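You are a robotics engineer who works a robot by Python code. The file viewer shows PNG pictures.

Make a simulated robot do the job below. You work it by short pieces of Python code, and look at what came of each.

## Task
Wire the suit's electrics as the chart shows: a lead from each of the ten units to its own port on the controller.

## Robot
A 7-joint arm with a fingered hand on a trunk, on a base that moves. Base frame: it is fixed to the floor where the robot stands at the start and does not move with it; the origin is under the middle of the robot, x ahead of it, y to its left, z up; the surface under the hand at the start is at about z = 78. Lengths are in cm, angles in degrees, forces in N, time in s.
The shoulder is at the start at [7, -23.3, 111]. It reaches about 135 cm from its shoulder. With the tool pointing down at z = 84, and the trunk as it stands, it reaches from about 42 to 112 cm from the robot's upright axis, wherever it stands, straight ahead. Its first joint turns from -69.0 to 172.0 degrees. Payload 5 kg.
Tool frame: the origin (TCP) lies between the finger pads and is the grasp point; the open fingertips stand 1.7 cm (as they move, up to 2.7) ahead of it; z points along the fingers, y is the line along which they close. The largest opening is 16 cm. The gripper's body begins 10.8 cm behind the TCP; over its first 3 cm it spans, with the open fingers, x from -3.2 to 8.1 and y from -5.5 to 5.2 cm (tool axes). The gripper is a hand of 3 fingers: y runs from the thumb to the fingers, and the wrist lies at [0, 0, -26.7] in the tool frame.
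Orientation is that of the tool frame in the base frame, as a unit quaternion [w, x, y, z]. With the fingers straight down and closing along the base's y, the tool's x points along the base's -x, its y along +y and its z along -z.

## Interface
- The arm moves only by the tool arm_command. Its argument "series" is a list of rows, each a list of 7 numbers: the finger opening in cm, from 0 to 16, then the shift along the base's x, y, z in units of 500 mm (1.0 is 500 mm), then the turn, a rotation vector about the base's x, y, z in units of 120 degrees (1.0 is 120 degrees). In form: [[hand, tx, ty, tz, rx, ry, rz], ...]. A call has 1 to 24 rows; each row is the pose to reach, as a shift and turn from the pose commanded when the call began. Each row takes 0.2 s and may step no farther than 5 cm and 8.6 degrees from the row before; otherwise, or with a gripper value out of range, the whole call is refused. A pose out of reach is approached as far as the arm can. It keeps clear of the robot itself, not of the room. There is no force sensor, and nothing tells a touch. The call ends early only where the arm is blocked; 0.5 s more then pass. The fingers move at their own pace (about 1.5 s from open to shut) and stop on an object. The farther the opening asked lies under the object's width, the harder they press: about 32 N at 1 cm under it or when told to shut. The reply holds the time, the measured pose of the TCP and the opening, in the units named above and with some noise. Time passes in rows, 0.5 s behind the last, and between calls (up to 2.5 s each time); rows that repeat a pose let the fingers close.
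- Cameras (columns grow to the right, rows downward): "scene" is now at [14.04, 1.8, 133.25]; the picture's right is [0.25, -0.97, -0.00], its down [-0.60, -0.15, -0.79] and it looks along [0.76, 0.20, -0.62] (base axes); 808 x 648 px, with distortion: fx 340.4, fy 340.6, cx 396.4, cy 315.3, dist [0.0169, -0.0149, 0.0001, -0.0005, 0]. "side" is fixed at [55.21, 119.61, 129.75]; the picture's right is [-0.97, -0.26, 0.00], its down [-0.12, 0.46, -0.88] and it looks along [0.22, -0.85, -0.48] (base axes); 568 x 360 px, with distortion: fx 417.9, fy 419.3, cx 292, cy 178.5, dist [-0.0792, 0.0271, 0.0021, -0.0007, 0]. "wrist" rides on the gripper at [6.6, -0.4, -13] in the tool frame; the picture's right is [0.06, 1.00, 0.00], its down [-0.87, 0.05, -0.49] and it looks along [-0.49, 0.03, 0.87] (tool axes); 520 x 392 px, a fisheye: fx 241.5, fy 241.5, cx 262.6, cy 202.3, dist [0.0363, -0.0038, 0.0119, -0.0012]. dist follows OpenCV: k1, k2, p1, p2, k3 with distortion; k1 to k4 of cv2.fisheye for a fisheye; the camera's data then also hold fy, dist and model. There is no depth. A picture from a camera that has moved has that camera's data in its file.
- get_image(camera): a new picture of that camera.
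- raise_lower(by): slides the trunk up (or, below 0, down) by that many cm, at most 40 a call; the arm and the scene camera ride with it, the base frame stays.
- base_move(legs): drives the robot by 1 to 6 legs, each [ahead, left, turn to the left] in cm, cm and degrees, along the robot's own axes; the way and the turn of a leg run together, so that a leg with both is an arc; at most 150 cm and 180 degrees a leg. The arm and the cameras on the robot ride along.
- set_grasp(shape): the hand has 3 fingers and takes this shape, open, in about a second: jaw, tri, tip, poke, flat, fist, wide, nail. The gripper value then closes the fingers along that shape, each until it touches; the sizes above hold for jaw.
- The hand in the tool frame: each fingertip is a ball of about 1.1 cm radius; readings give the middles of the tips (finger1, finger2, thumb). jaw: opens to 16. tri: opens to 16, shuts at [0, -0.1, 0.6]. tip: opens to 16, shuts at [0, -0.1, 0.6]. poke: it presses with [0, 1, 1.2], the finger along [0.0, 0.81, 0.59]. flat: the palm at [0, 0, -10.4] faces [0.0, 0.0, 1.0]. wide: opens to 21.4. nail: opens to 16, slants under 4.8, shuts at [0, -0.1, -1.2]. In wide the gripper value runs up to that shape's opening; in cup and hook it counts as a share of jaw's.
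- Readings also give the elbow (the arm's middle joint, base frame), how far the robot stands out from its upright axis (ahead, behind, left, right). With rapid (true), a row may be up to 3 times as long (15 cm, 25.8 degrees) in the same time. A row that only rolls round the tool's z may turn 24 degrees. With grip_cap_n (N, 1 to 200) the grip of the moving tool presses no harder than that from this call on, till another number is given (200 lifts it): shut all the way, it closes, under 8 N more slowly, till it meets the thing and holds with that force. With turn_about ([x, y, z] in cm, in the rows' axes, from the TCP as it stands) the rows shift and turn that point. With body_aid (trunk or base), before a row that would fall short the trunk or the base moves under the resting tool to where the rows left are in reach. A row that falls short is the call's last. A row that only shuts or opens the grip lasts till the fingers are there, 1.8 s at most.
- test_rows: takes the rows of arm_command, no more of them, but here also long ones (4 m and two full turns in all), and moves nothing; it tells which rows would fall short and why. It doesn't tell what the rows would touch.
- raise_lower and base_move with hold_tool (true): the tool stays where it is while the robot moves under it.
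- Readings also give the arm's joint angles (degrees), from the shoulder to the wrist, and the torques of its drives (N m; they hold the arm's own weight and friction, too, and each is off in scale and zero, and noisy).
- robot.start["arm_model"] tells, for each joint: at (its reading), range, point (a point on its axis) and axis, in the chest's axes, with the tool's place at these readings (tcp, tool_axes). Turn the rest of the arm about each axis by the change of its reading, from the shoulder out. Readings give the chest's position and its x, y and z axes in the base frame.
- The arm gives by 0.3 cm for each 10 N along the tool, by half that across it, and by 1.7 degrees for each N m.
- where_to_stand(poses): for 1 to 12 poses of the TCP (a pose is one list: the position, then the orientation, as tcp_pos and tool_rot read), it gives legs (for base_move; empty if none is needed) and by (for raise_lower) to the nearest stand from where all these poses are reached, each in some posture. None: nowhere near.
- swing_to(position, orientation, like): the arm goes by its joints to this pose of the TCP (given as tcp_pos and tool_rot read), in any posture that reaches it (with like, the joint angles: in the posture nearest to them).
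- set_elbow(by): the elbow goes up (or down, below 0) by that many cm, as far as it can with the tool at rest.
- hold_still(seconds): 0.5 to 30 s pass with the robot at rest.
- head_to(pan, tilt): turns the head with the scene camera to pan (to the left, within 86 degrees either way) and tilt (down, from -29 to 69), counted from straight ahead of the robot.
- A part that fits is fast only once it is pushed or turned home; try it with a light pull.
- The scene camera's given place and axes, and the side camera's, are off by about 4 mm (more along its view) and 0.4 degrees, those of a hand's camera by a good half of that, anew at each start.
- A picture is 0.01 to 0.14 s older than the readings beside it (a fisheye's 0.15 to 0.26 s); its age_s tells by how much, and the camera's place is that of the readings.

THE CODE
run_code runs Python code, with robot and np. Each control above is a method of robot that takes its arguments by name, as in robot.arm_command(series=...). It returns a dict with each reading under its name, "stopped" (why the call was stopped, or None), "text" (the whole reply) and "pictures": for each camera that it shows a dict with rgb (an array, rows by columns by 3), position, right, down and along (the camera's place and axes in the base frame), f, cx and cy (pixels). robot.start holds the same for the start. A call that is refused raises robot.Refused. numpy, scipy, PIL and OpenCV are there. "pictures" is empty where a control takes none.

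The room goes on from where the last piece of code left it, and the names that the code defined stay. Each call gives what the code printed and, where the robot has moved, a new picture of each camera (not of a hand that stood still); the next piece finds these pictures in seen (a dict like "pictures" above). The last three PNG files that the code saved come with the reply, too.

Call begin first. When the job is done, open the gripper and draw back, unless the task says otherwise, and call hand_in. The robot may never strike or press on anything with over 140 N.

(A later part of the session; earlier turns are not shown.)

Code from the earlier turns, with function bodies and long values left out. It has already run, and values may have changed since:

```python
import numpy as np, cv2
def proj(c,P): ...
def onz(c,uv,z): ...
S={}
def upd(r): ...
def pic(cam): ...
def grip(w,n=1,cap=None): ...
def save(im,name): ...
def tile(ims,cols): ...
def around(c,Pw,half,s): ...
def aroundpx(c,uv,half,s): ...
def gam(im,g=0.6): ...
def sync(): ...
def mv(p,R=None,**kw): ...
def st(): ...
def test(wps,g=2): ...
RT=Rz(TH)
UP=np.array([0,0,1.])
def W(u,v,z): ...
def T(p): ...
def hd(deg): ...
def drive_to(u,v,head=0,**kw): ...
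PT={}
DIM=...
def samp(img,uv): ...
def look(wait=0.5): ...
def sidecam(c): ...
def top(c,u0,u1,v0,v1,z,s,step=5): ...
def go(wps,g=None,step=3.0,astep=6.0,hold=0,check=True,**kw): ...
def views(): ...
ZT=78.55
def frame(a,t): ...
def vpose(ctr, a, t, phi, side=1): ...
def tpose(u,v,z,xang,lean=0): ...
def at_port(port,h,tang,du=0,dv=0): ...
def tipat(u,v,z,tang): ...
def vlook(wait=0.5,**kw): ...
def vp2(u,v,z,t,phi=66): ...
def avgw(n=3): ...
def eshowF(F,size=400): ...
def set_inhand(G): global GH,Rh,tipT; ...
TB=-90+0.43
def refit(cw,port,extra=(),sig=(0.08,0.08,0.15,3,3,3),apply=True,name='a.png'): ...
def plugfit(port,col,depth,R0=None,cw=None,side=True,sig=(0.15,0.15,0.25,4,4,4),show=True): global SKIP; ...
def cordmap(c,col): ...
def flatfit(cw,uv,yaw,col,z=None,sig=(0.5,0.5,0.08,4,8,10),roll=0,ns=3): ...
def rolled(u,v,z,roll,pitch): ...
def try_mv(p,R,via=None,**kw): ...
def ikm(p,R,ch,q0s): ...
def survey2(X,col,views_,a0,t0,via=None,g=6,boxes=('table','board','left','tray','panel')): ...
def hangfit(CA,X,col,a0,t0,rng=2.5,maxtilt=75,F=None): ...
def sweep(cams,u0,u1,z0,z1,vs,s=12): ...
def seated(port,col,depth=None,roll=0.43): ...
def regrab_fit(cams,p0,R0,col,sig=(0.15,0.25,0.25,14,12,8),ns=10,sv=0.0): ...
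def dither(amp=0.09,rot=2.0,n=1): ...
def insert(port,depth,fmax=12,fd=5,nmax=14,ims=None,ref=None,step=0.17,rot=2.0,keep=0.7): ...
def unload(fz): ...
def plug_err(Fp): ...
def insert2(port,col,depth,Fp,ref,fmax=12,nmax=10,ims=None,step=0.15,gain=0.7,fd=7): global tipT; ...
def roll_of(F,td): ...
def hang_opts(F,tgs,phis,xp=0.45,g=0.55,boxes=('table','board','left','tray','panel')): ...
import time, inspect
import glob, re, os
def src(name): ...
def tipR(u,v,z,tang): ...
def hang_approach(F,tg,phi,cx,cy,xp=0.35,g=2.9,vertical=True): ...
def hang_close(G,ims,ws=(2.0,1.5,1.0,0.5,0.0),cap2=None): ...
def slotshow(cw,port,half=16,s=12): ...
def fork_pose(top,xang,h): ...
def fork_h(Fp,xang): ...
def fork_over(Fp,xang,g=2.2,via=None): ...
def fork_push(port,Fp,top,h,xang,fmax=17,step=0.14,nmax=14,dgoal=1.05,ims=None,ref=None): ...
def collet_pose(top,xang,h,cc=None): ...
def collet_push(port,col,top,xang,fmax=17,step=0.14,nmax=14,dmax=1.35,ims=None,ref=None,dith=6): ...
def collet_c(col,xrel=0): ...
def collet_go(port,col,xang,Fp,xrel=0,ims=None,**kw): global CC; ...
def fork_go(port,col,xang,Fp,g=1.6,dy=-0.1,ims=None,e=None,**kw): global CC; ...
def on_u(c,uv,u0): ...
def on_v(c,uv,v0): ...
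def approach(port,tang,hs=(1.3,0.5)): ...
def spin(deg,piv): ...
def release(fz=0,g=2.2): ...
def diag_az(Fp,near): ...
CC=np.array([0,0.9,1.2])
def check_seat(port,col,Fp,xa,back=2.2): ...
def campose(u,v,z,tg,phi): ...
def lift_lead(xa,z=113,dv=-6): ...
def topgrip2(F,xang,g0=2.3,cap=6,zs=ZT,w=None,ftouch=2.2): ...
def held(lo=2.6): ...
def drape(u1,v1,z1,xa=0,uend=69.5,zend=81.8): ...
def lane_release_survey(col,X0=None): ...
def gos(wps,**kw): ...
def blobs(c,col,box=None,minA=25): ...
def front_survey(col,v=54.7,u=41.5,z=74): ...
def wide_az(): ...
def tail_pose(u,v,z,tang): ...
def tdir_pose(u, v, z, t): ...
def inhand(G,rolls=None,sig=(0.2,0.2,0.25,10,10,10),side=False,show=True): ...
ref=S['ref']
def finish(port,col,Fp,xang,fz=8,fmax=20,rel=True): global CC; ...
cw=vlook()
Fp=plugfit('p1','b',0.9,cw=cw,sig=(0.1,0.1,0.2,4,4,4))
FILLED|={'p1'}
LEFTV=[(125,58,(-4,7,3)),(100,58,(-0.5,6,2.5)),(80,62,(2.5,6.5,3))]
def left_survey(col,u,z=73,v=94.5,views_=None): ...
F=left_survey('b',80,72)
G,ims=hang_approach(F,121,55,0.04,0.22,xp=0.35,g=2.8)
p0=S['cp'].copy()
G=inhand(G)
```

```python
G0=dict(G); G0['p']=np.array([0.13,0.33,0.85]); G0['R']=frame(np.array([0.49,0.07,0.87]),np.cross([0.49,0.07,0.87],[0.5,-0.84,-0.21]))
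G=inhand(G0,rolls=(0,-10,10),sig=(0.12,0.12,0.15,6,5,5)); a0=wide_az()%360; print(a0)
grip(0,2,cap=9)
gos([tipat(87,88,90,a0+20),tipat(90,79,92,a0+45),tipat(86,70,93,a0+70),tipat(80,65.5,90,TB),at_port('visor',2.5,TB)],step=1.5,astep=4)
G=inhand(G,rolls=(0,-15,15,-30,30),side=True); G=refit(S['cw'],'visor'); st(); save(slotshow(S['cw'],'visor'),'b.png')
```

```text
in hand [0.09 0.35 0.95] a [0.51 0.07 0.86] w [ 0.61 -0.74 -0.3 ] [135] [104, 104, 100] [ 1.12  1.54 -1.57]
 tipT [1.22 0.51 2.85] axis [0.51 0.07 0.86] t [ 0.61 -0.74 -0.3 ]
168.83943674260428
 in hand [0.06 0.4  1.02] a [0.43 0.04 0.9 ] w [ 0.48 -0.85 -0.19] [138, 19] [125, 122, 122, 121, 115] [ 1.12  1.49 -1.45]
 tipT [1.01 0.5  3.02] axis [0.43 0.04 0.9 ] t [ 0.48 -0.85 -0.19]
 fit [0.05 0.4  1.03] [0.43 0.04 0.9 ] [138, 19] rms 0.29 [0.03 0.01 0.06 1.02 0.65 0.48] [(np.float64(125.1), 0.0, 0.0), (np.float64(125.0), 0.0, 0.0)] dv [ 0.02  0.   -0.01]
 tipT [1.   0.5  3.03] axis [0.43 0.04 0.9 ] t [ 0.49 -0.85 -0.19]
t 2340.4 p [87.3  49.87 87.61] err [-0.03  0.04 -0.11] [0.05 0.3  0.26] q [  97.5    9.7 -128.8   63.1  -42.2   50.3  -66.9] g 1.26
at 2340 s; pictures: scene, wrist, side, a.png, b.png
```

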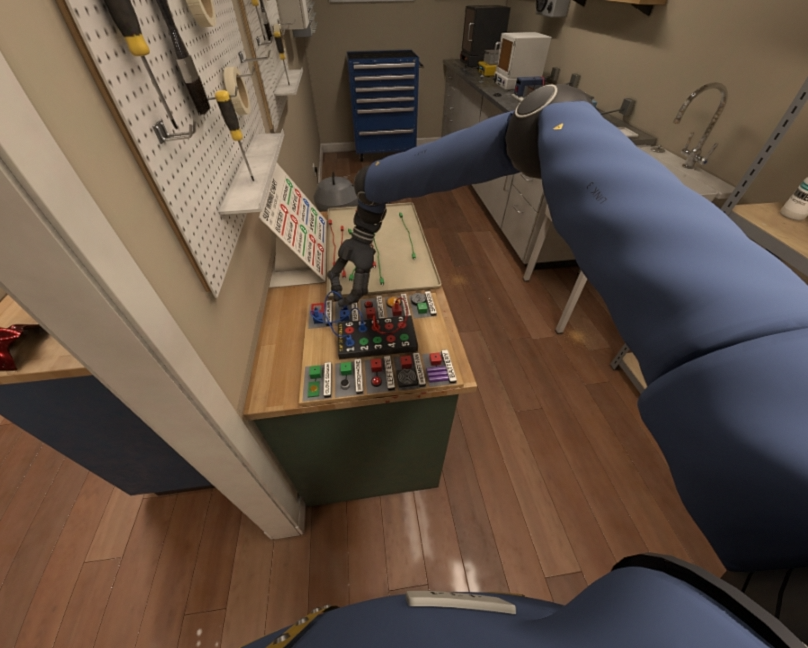

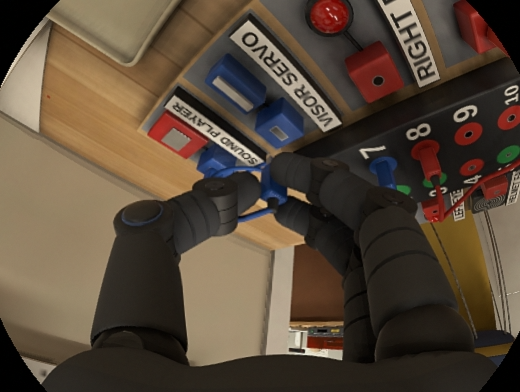

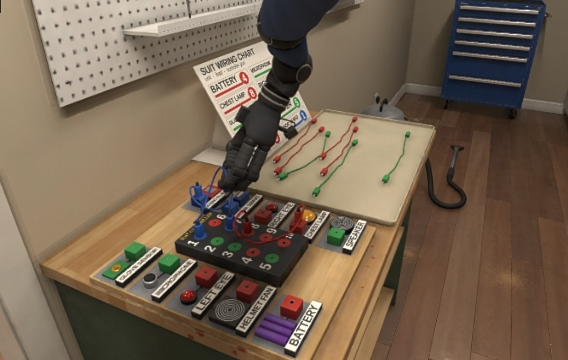

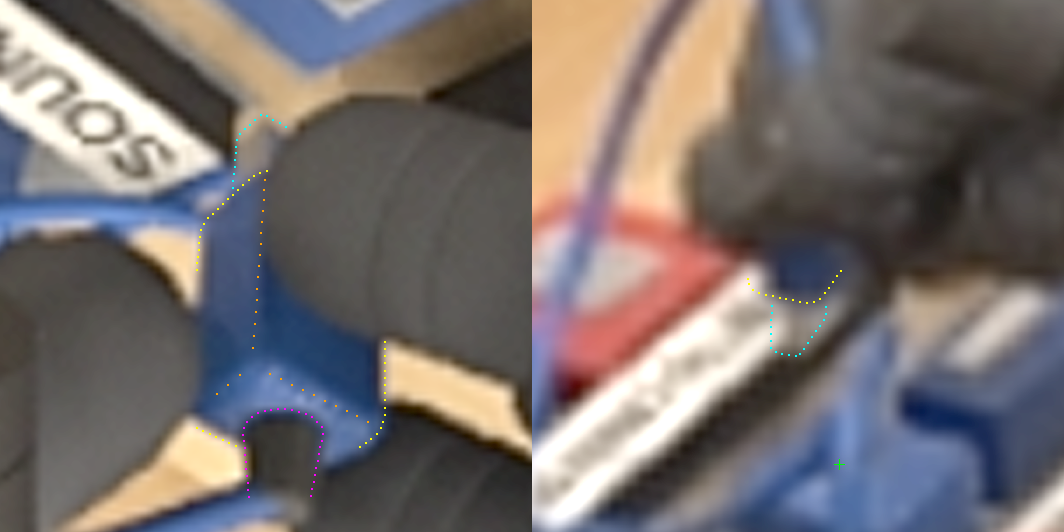

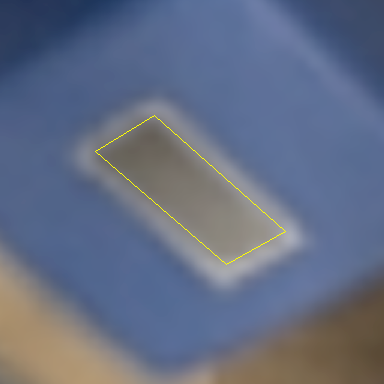

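```python
def start_in(port,col,tang,dgoal=0.6,cap=13,hs=(1.3,0.6)):
    global ref
    cw=approach(port,tang,hs=hs); ims=[]
    log=insert(port,0.45,fmax=6.5,fd=3.5,nmax=5,ims=ims,step=0.15,rot=1.5 if col=='b' else 0); ref=S['ref']
    Fp=plugfit(port,col,max(log[-1][0],0),R0=S['vR']@GH['R'],cw=S['cw']); ims+=eshowF(Fp,288)
    if Fp['depth']>0.13:
        grip(0,2,cap=cap); Fp,log=insert2(port,col,dgoal,Fp,ref,fmax=12,nmax=6,ims=ims,step=0.17,fd=8 if col=='b' else 30)
    save(tile(ims,5),'a.png'); return Fp,log
mv(*at_port('visor',2.3,TB),astep=3,step=1.0)
Fp,log=start_in('visor','b',TB)
```

```text
fit [0.08 0.41 1.07] [0.47 0.05 0.88] [115, 21] rms 0.26 [0.03 0.01 0.06 1.17 0.86 0.59] [(np.float64(102.3), 0.0, 0.0), (np.float64(102.2), 0.0, 0.2)] dv [-0.01 -0.01 -0.01]
 tipT [1.12 0.52 3.03] axis [0.47 0.05 0.88] t [ 0.49 -0.84 -0.21]
 fit [0.08 0.41 1.03] [0.45 0.05 0.89] [116, 16] rms 0.27 [0.03 0.01 0.06 1.14 0.61 0.52] [(np.float64(104.2), 0.0, 0.0), (np.float64(104.1), 0.0, 0.0)] dv [-0.   -0.01 -0.01]
 tipT [1.09 0.51 3.  ] axis [0.45 0.05 0.89] t [ 0.49 -0.85 -0.21]
  vservo [0.01 0.02 0.05] [-0.12 -0.25 -0.78] 29
  vservo [ 0.03 -0.05 -0.01] [-0.12 -0.24 -0.78] 31
  vservo [0.02 0.07 0.03] [-0.13 -0.24 -0.79] 30
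  d -0.01 F -0.1 [-0.02  0.  ] [ 1.17  1.49 -1.56]
  d 0.07 F 1.5 [-0.06 -0.04] [ 1.17  1.49 -1.48]
  d 0.19 F 2.0 [-0.02 -0.02] [ 1.17  1.49 -1.48]
  d 0.24 F 5.1 [-0.03 -0.01] [ 1.17  1.49 -1.48]
  d 0.45 F 5.7 [-0.02 -0.1 ] [ 1.17  1.49 -1.49]
  depth 0.50 axis [-0.07  0.02 -1.  ] n [-1.   -0.07  0.07] [103, 7] sdz 0.05
  depth 0.57 axis [-0.03  0.   -1.  ] n [-1.   -0.04  0.03] [99, 6] sdz 0.05
     F 7.5 tool z 2.67 [ 1.02  1.36 -1.49]
  depth 0.55 axis [ 0.02  0.01 -1.  ] n [-1.   -0.06 -0.02] [109, 7] sdz 0.05
     F 7.9 tool z 2.59 [ 1.02  1.36 -1.49]
  depth 0.54 axis [ 0.01  0.05 -1.  ] n [-1.    0.01 -0.  ] [98, 5] sdz 0.05
     F 7.3 tool z 2.46 [ 0.92  1.36 -1.49]
  depth 0.53 axis [ 0.05  0.04 -1.  ] n [-1.    0.05 -0.05] [114, 4] sdz 0.04
     F 7.9 tool z 2.24 [ 0.92  1.36 -1.49]
  depth 0.58 axis [ 0.04 -0.01 -1.  ] n [-1.    0.03 -0.04] [112, 4] sdz 0.04
     F 10.0 tool z 2.19 [ 0.74  1.36 -1.49]
  depth 0.62 axis [ 0.01 -0.03 -1.  ] n [-1.    0.06 -0.01] [109, 3] sdz 0.05
     F 10.5 tool z 2.14 [ 0.86  1.45 -1.49]
at 2369 s; pictures: scene, wrist, side, b.png, a.png
```

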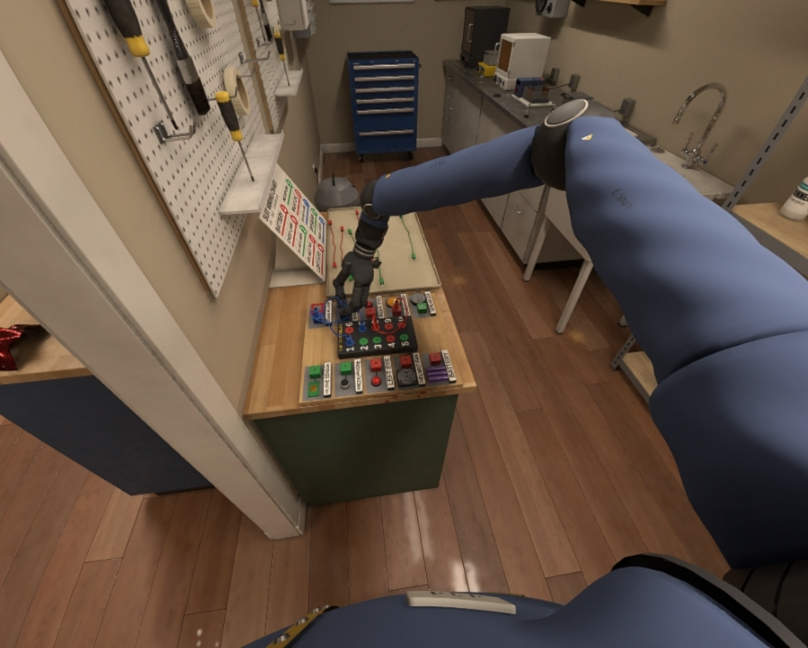

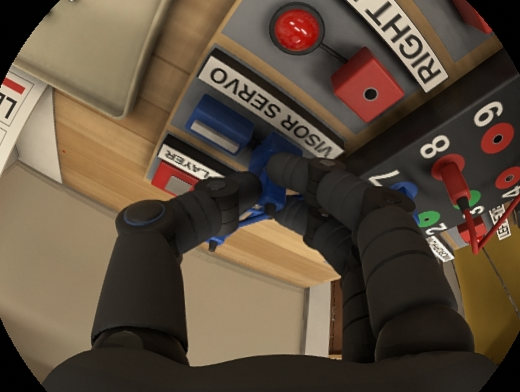

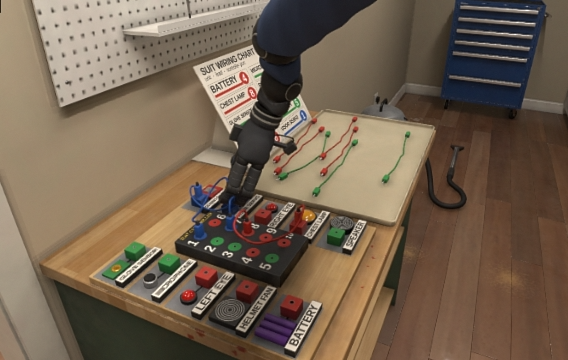

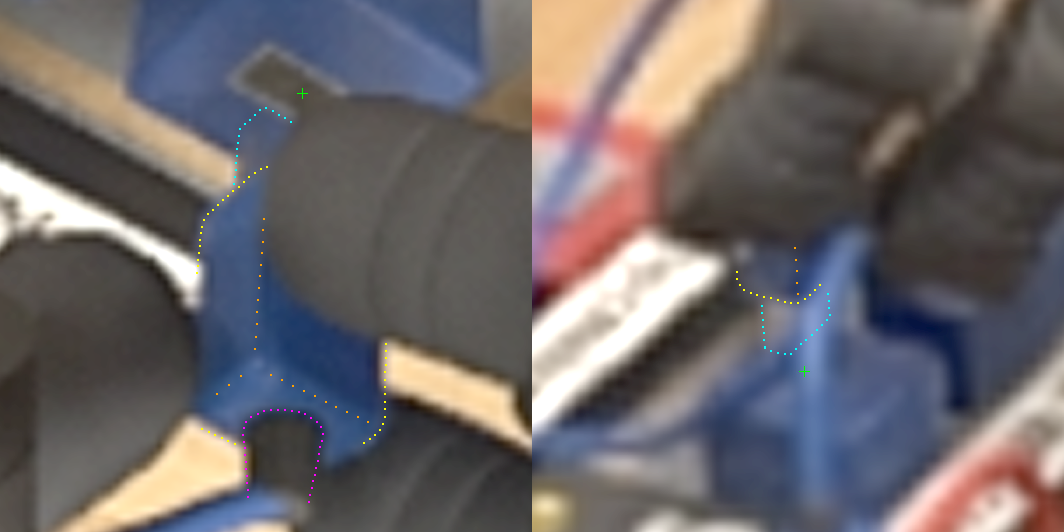

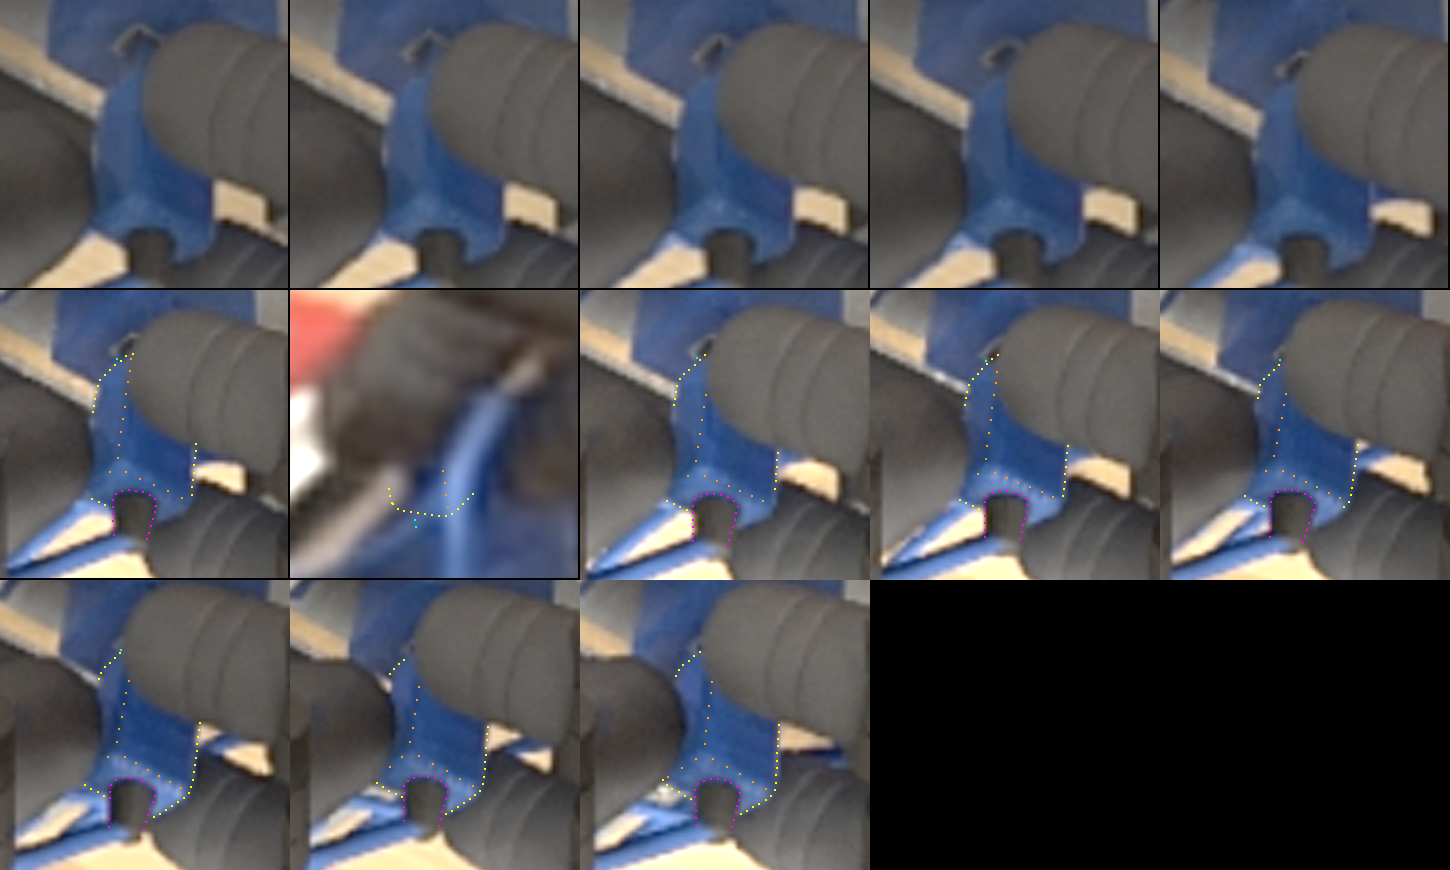

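```python
exec(src('go').split(': ',1)[1].replace("S['cp'])>1.5","S['cp'])>2.4"))
Fp,log=finish('visor','b',Fp,270.43,fz=10)
```

```text
depth 0.68 axis [-0.04 -0.03 -1.  ] n [-1.   -0.03  0.04] [130, 30] sdz 0.07
 CC [-0.06  1.79  1.29]
  d 0.50 F 0.5 [0.09 0.05] [ 1.9   1.78 -2.05] [0.71 0.66 0.44]
  d 0.65 F 0.4 [0.13 0.03] [ 1.9   1.75 -2.05] [0.71 0.63 0.44]
  d 0.75 F 2.2 [0.07 0.11] [ 1.86  1.75 -2.05] [0.58 0.63 0.44]
  d 0.78 F 4.8 [0.07 0.05] [ 1.86  1.75 -2.05] [0.58 0.63 0.44]
  d 0.83 F 6.0 [0.03 0.03] [ 1.91  1.85 -2.05] [0.64 0.6  0.44]
  d 0.84 F 7.7 [0.08 0.01] [ 1.9   1.77 -2.05] [0.55 0.72 0.44]
  d 0.94 F 8.6 [ 0.05 -0.01] [ 1.9   1.82 -2.05] [0.55 0.61 0.44]
  d 0.98 F 11.0 [ 0.02 -0.04] [ 1.74  1.82 -2.05] [0.58 0.61 0.44]
  d 0.99 F 13.4 [ 0.01 -0.01] [ 1.74  1.82 -2.05] [0.58 0.61 0.44]
  d 1.02 F 16.1 [-0.06  0.01] [ 1.74  1.82 -2.05] [0.58 0.61 0.44]
  d 0.99 F 18.9 [-0.03  0.01] [ 1.74  1.82 -2.05] [0.58 0.61 0.44]
  d 0.99 F 21.5 [-0.01  0.01] [ 1.74  1.82 -2.05] [0.58 0.61 0.44]
  depth 0.99 axis [ 0.01 -0.01 -1.  ] n [-1.   -0.01 -0.01] [123, 32] sdz 0.06
at 2398 s; pictures: scene, wrist, side, a.png, b.png
```

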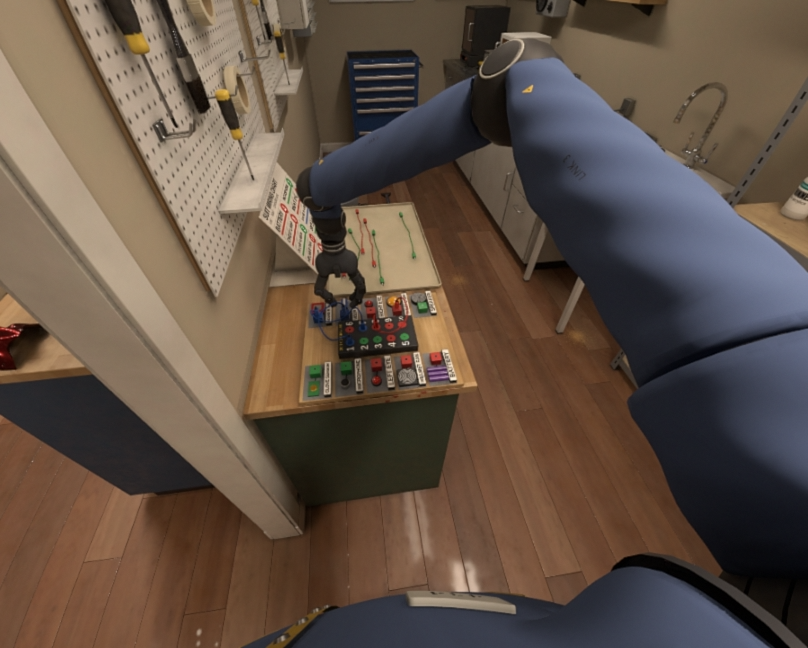

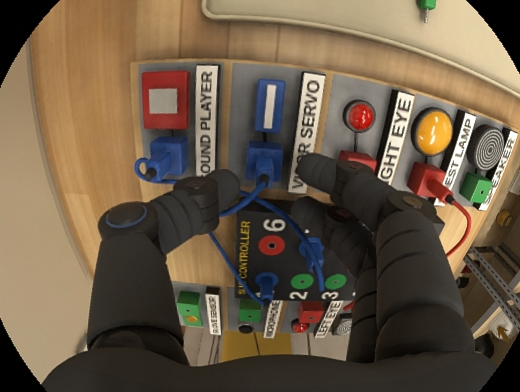

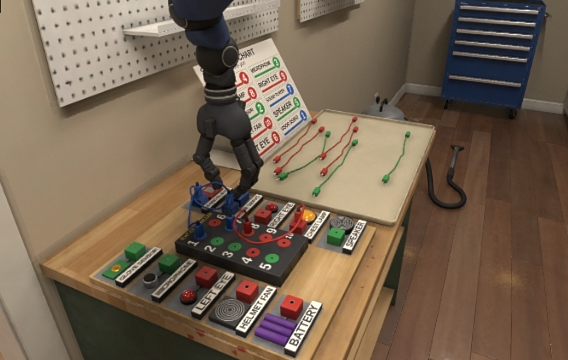

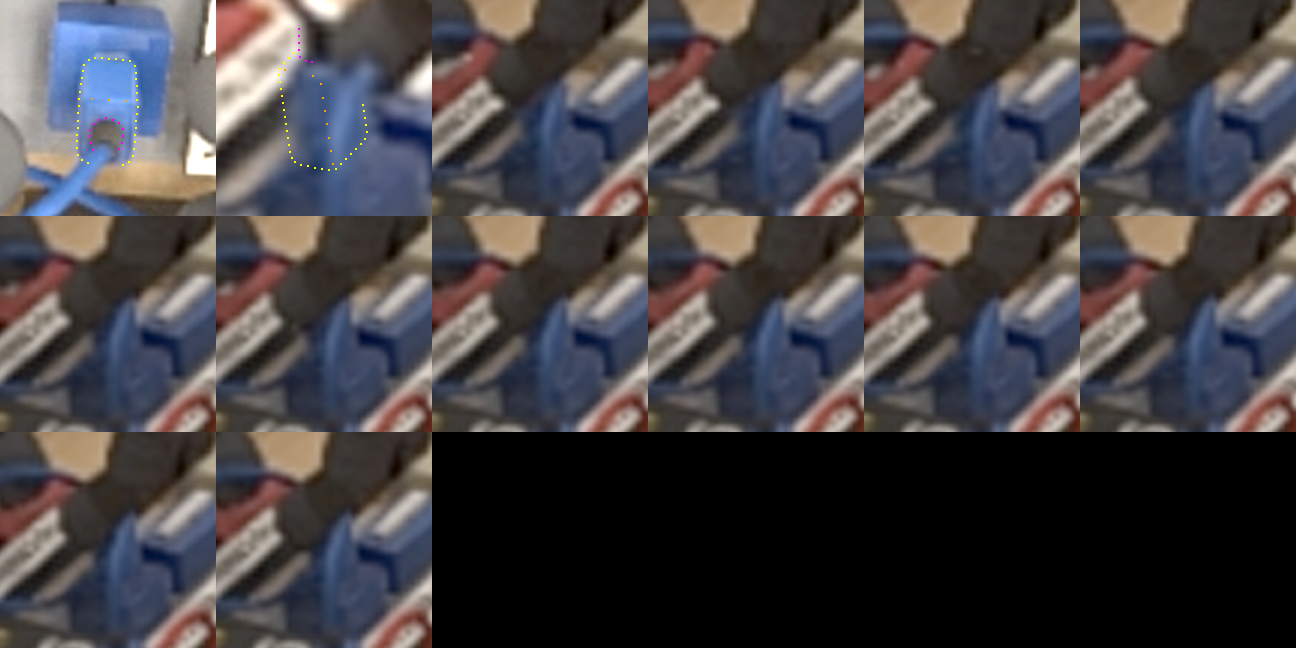

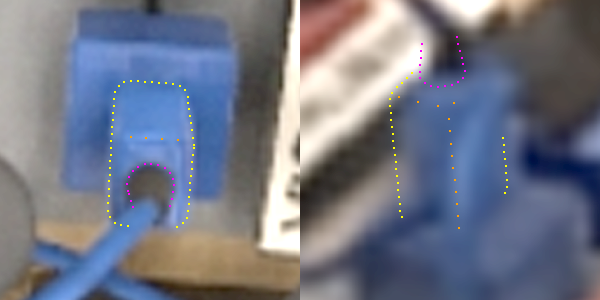

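```python
FILLED|={'visor'}
def over(port,col,xang,z=4.0,depth=None):
    global CC
    CC=np.array([0,0.2,1.2]); Fs=seated(port,col,depth); Fs['depth']=depth or DIM[col]['tip']-0.05; top=Fs['p']+UP*DIM[col]['L']/2
    gos([(S['cp']+UP*max(0,93-S['cp'][2]),S['cR']),collet_pose(top,xang,7),collet_pose(top,xang,2.5)],step=1.5,g=2.8); return Fs
Fs=over('p1','b',270.43)
Fp,log=finish('p1','b',Fs,270.43,rel=False)
```

```text
depth 0.84 axis [-0.02 -0.02 -1.  ] n [ 1.    0.04 -0.02] [120, 43] sdz 0.05
 CC [0.03 1.72 1.18]
  d 0.67 F 1.7 [0.04 0.06] [ 1.77  1.78 -1.95] [0.54 0.61 0.5 ]
  d 0.74 F 2.5 [-0.03  0.06] [ 1.77  1.78 -1.95] [0.54 0.61 0.5 ]
  d 0.76 F 3.4 [-0.01  0.04] [ 1.91  1.89 -1.95] [0.6  0.63 0.5 ]
  d 0.74 F 5.5 [-0.01 -0.  ] [ 1.91  1.75 -1.95] [0.65 0.56 0.5 ]
  d 0.82 F 6.9 [-0.03  0.02] [ 1.78  1.75 -1.95] [0.62 0.56 0.5 ]
  d 0.83 F 10.6 [ 0.03 -0.01] [ 1.89  1.75 -1.95] [0.61 0.56 0.5 ]
  d 0.84 F 14.6 [-0.   -0.03] [ 1.89  1.75 -1.95] [0.61 0.56 0.5 ]
  d 0.84 F 14.5 [ 0.03 -0.03] [ 1.89  1.75 -1.95] [0.61 0.56 0.5 ]
  d 0.86 F 19.6 [-0.   -0.03] [ 1.89  1.75 -1.95] [0.61 0.56 0.5 ]
  d 0.88 F 22.8 [-0.04 -0.03] [ 1.8   1.75 -1.95] [0.64 0.56 0.5 ]
  depth 0.90 axis [-0.01  0.   -1.  ] n [ 1.   -0.03 -0.01] [109, 48] sdz 0.05
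at 2422 s; pictures: scene, wrist, side, a.png, b.png
```

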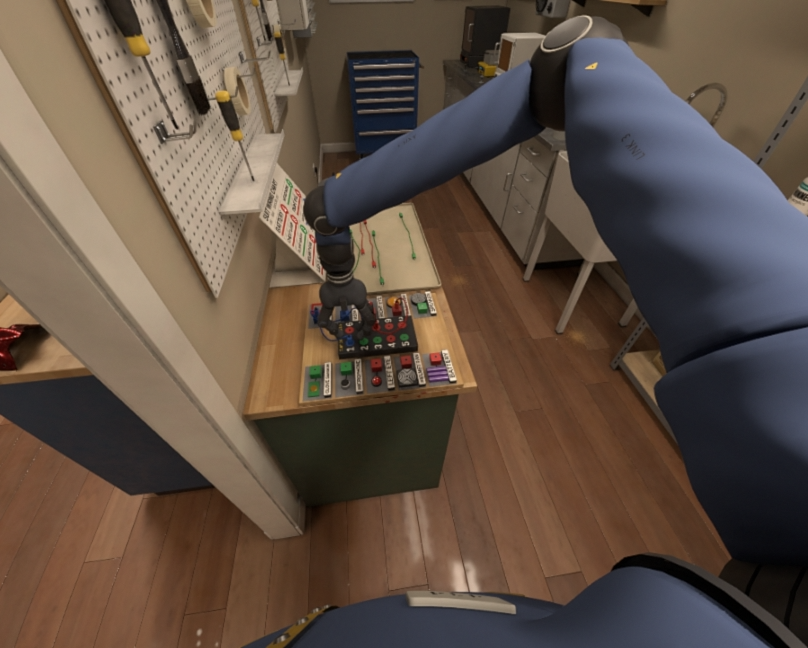

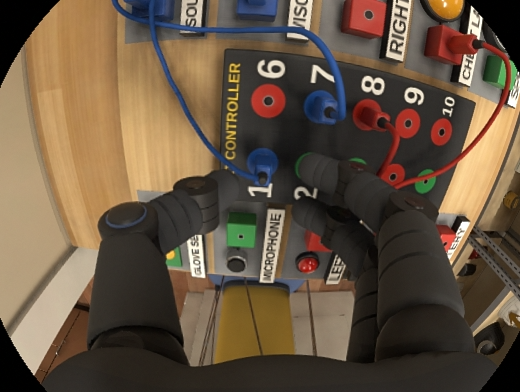

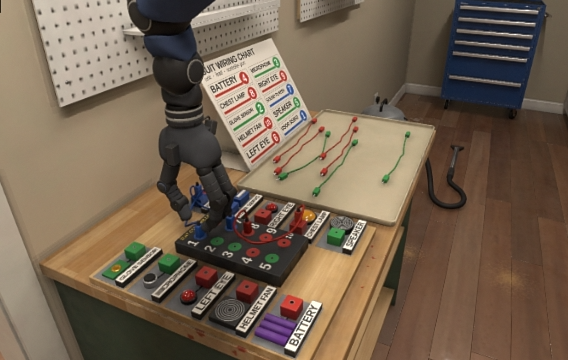

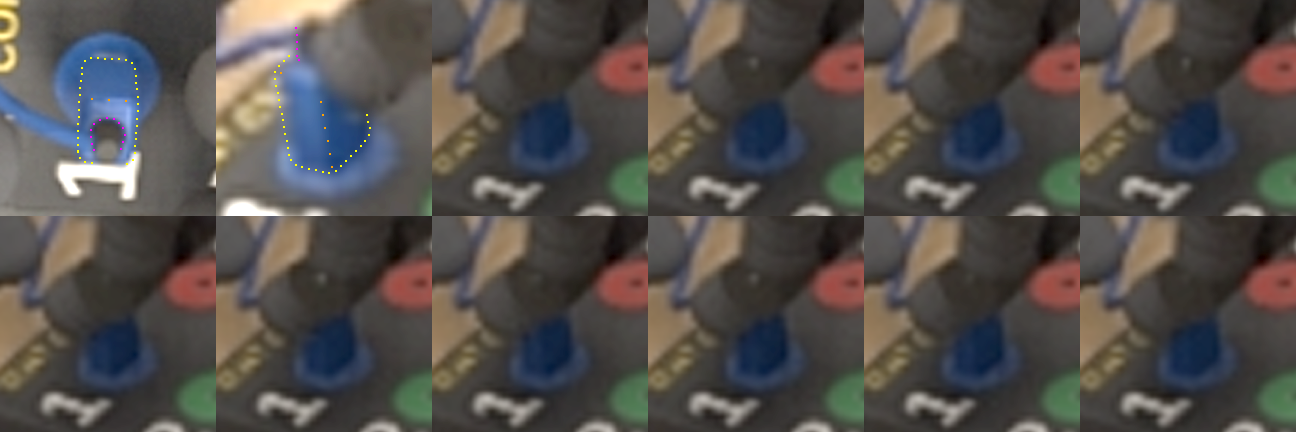

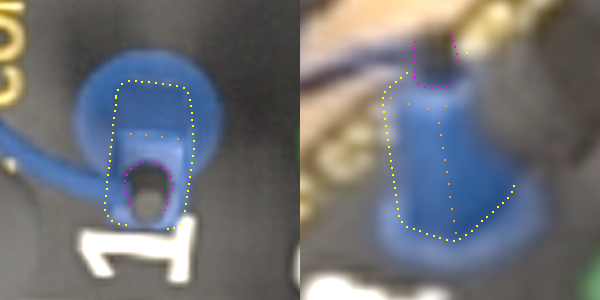

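```python
print(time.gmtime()[3:5])
def dtmap(c,col):
    im=c['rgb'].astype(np.float32); r,g_,b=im[...,0],im[...,1],im[...,2]
    m={'r':(r>1.9*g_)&(r>1.9*b)&(r>45),'g':(g_>1.35*r)&(g_>1.2*b)&(g_>30),'b':(b>1.45*r)&(b>1.2*g_)&(b>30)}[col].astype(np.float32)
    return m
def find_tail(col,cams,box):
    g=np.stack(np.meshgrid(*[np.arange(a,b,0.25) for a,b in box],indexing='ij'),-1).reshape(-1,3); Pw=g@RT.T; sc=np.ones(len(g))
    for c in cams:
        s=c['f']/np.linalg.norm(c['position']-Pw.mean(0))*0.6; m=cv2.GaussianBlur(dtmap(c,col),(0,0),sigmaX=s,sigmaY=s*1.5); sc*=samp(m,proj(c,Pw))
    k=sc>sc.max()*0.93; return g[k].mean(0),float(sc.max()),g[k].std(0).max()
def tray_hover(uv,yaw,col):
    u,v=uv; gos([(S['cp']+UP*max(0,99-S['cp'][2]),S['cR'])],step=2.5)
    gos([tpose(min(u,66),58,100,(yaw+xnow())/2),tpose(u,v+1,92,yaw),tpose(u,v,84.8,yaw)],g=3.2,step=2.5)
    cw=look(0.8); F=flatfit(cw,uv,yaw,col,sig=(0.6,0.7,0.06,4,6,10),ns=4)
    save(tile([eshowF(F,400)[0],top(cw,u-6,u+6,v-6,v+6,ZT+0.6,33)],2),'a.png'); return F
def xnow():
    x=T(S['cR'][:,0]); a=np.degrees(np.arctan2(x[1],x[0])); e=90+(50-S['q'][6]); return a+360*round((e-a)/360)
print(W(1,2,3),np.array([1,2,3])@RT.T,xnow())
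gos([(S['cp']+UP*9,S['cR']),tpose(66,74,102,200),tpose(64,72,102,140)],step=2.5)
drive_to(70,137,-90,hold_tool=True); S['off']=np.zeros(3)
F=tray_hover((66.5,37),90,'r')
```

```text
(6, 35)
[1.32 1.81 3.  ] [1.32 1.81 3.  ] 270.43
base [ 70.06 136.65   0.  ] -90.1 tcp [ 64.04  71.96 102.02]
 flat [66.32 36.92 79.14] yaw 91.7 pitch 1.2 [152] rms 0.16 132.1
at 2439 s; pictures: scene, wrist, side, a.png
```

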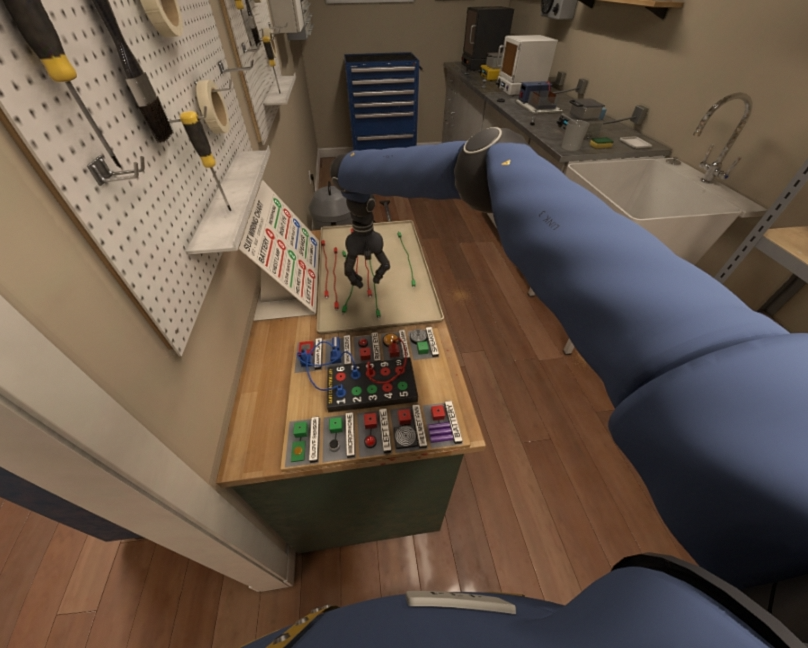

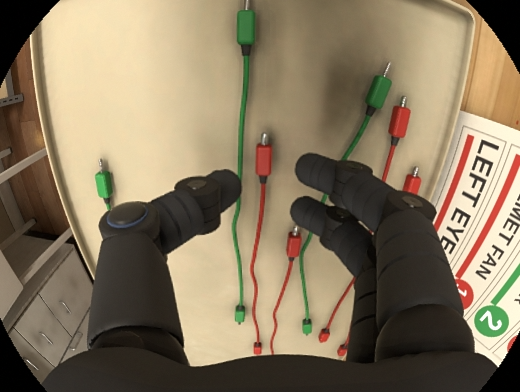

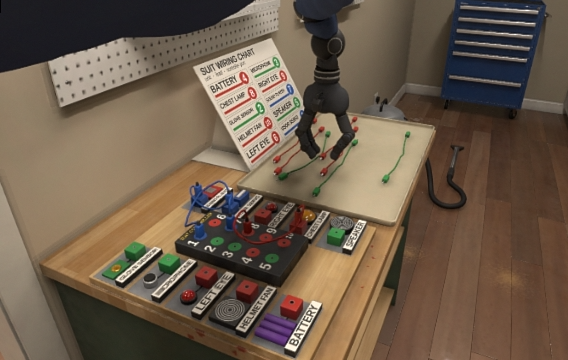

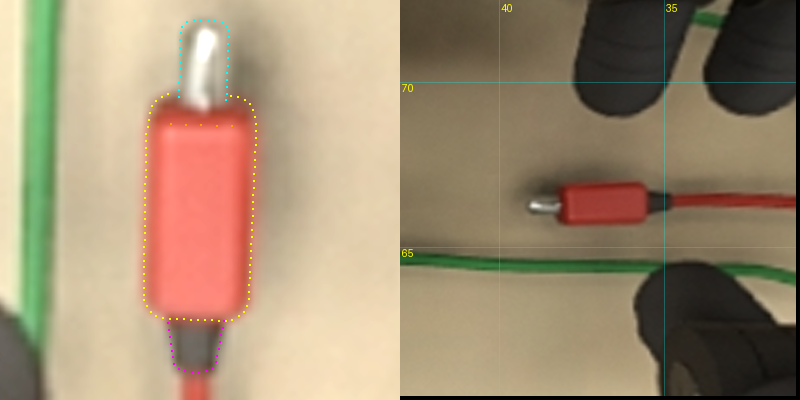

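```python
def tray_pick(F,g0=2.2):
    xa=F['yaw']; cw=topgrip2(F,xa,g0=g0); ims=[gam(aroundpx(cw,(271,185),40,4),0.7)]
    u,v,_=T(S['cp']); uu=min(u,72)
    for wp in [tpose(u-(u-uu)*0.3,v-2,89,xa),tpose(uu-1,v-7,101,xa),tpose(uu-3,v-8,114.5,xa-10)]:
        if not held(): break
        go([wp],step=2.2); cw=look(); ims.append(gam(aroundpx(cw,(271,185),40,4),0.7))
    print(S['tips'][:,1]); save(tile(ims,4),'b.png'); return held()
def to_lane(col):
    gos([tpose(54,48,114.5,40),tpose(47,54.7,114,0)],step=2.0,astep=5); cw,cs_,cd=views(); assert held()
    XL,s,sd=find_tail(col,[cs_,cd],[(35,51),(49,60),(80,91)]); print(' tail',XL,s,sd)
    d=XL-np.array([47,54.7,114])
    if s<0.08: d=np.array([-3,0,-29.5])
    u0=min(41.3-d[0],49); v0=54.7-np.clip(d[1],-2.5,2.5)*0.7; z0=73.8-d[2]
    go([tpose(u0,v0,113,0),tpose(u0,v0,z0,0)],step=1.8); assert held(); cw=drape(u0,v0,z0,uend=69.3,zend=81.8)
    print(S['tips'][:,1]); cs_=pic('scene'); cd=sidecam(pic('side'))
    save(tile([cs_['rgb'][260:420,330:490].repeat(4,0).repeat(4,1),cd['rgb'][150:310,260:420].repeat(4,0).repeat(4,1)],2),'a.png')
gos([tpose(64.6,47.2,86,90),tpose(64.6,47.2,84.8,90)],g=3.2)
cw=look(0.8); F=flatfit(cw,(64.6,47.2),90,'g',sig=(0.6,0.7,0.06,4,6,10),ns=4)
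assert F['n'][0]>110
ok=tray_pick(F)
if ok: to_lane('g')
```

```text
flat [64.5  47.08 79.18] yaw 93.2 pitch -6.0 [173] rms 0.18 151.4
 topgrip k 3 f 3.4 z 80.16 [ 1.69  1.66 -1.63] [ 1.69  1.66 -1.63]
[ 1.69  1.67 -1.63]
 tail [39.85 58.88 88.32] 0.08240418848677855 0.375
[ 0.58  0.67 -0.7 ]
at 2483 s; pictures: scene, wrist, side, b.png, a.png
```

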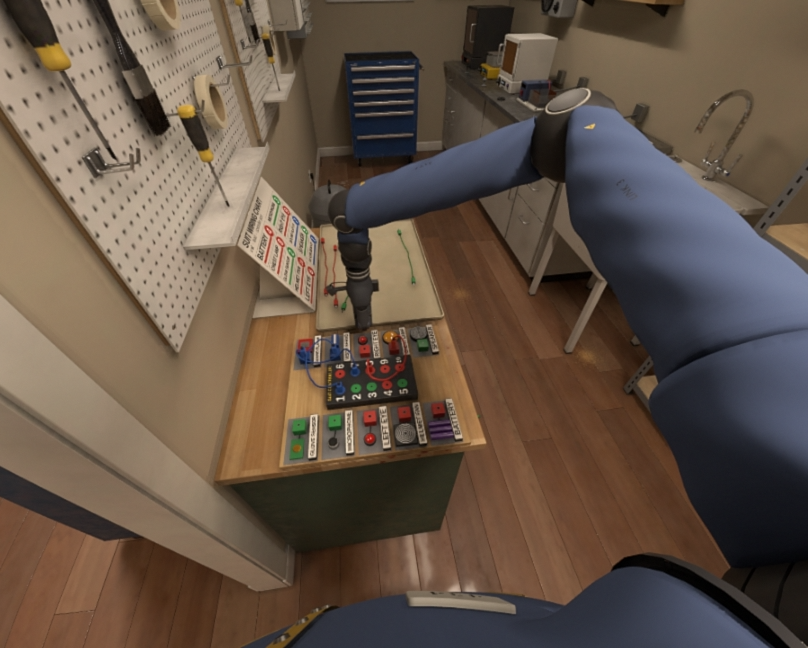

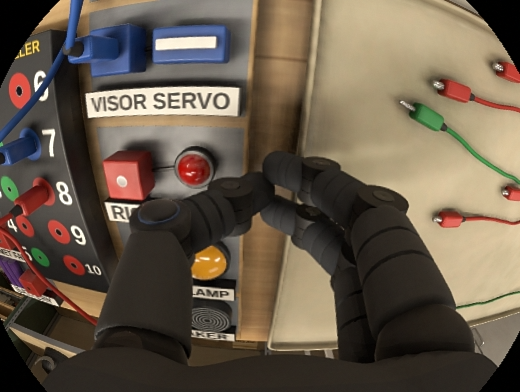

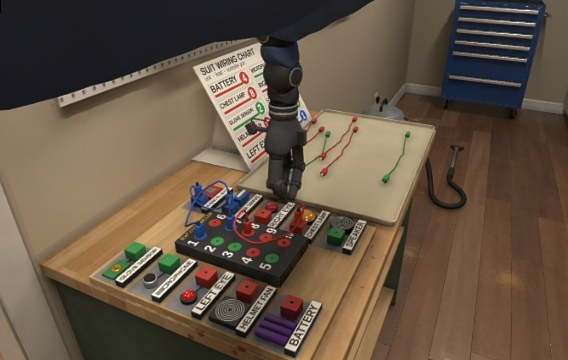

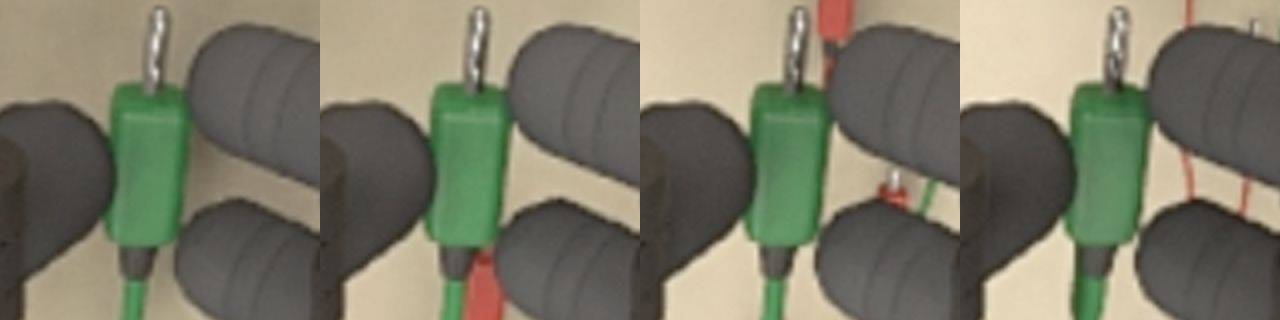

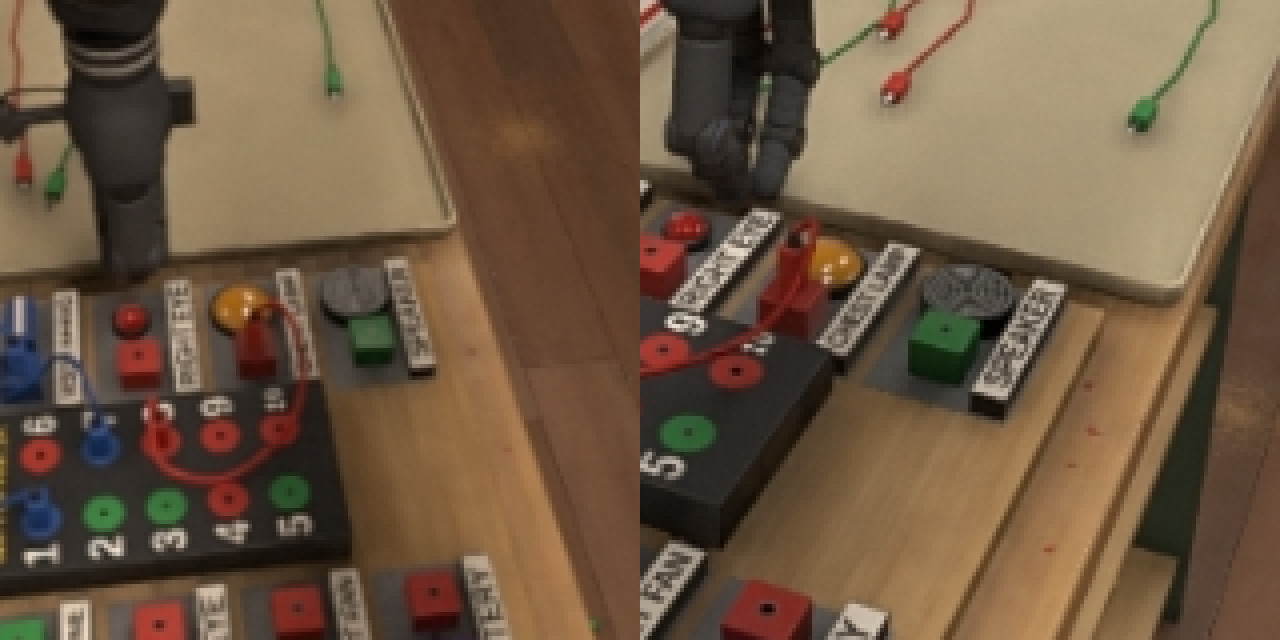

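```python
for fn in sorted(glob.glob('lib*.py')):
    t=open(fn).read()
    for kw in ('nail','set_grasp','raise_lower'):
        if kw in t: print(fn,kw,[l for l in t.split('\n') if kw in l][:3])
gos([(S['cp']+UP*10,S['cR']),tpose(50,58,100,60),tpose(30,66,95,120)],step=2.5,g=8)
cw,cs_,cd=views(); st()
save(tile([top(cw,0,70,30,110,0.6,9),top(cs_,0,70,30,110,0.6,9)],2),'a.png')
```

```text
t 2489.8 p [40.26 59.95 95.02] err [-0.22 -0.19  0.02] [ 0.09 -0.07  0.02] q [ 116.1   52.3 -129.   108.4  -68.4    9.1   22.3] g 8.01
at 2490 s; pictures: scene, wrist, side, a.png
```

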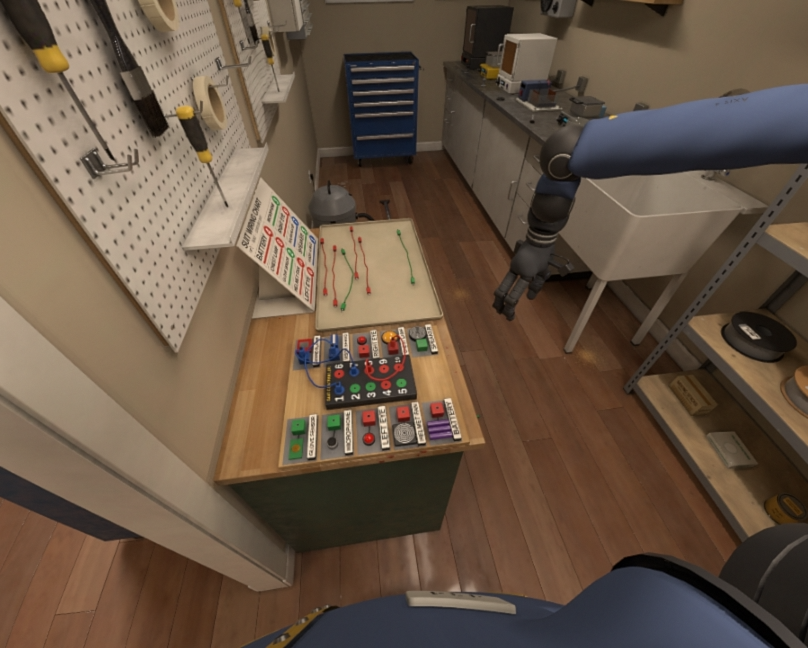

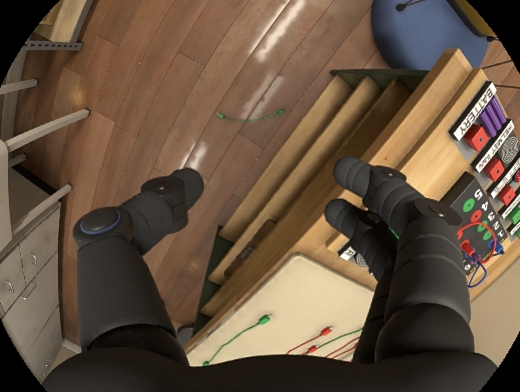

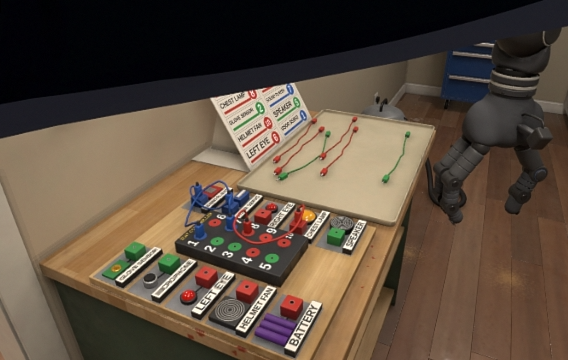

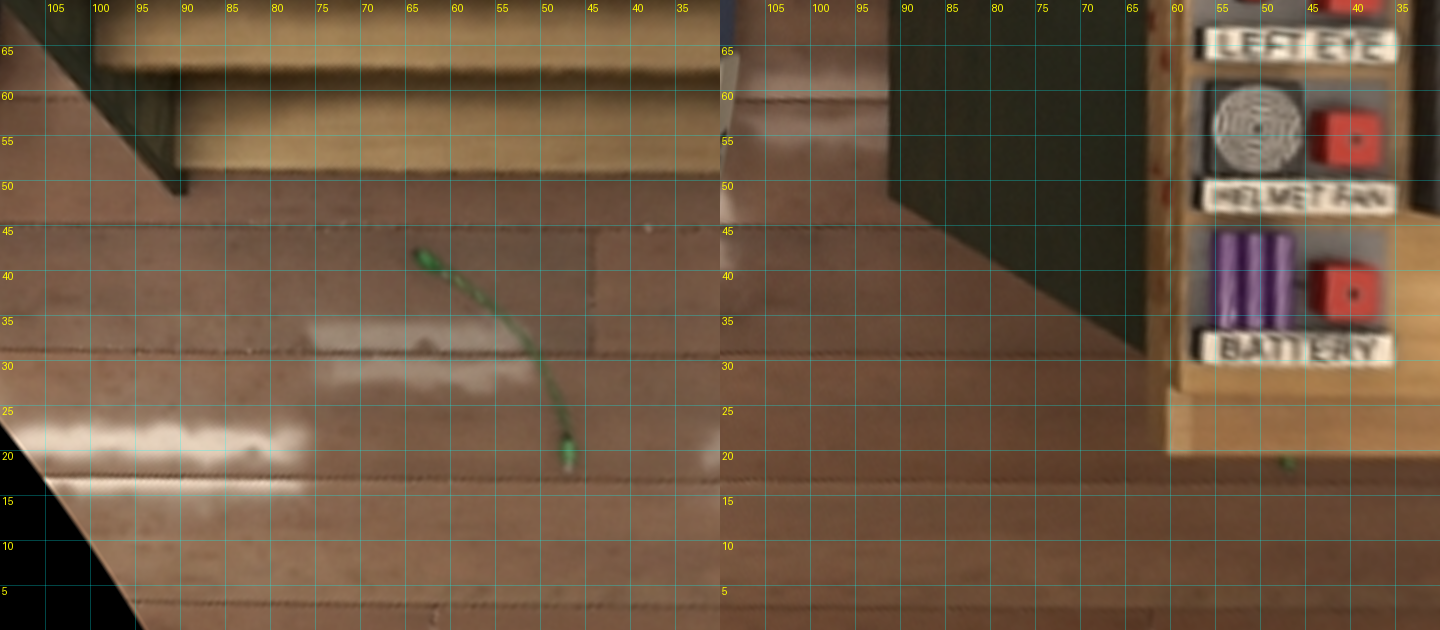

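```python
for px in [(627,392),(568,352),(531,294)]: print(T(np.array(onz(cs_,px,0)).reshape(-1)[:3]))
print(S['r']['chest position'],S['r']['trunk travel left (down, up)'],S['r']['stands out'])
gos([tpose(22,62,95,150)],step=2.5,g=4)
drive_to(36,128,-90,hold_tool=True); S['off']=np.zeros(3); st(); print(T(S['r']['elbow']),S['r']['stands out'])
gos([tpose(20,52,80,180)],step=3)
upd(robot.raise_lower(by=-40)); sync(); st()
print(test([tpose(19.7,46.8,20,180),tpose(19.7,46.8,1.2,180)],3))
```

```text
[-62.05  44.47   0.  ]
[-44.91  15.41   0.  ]
[-44.79 -35.03   0.  ]
[91.07, 123.42, 132.29] [-71.5, 22.5] [77.7, 28.0, 28.0, 76.7]
base [ 36.81 128.86   0.  ] -90.5 tcp [22.35 62.04 94.98]
t 2498.6 p [32.28 57.5  94.98] err [0. 0. 0.] [0. 0. 0.] q [ 109.2   33.1 -117.7  117.1  -68.1    6.7   21. ] g 4.07
[-14.71  75.35 146.94] [74.7, 28.0, 28.0, 61.1]
t 2505.7 p [28.44 48.09 40.25] err [0. 0. 0.] [0. 0. 0.] q [  99.8   27.8 -126.2   98.2  -58.     3.8  -21.5] g 4.07
every row is in reach
fingertips at the last pose, as now bent (base frame): [[26.1, 46.2, 0.4], [29.0, 45.7, 0.4], [26.6, 39.8, 0.5]]
at 2506 s; pictures: scene, wrist, side
```

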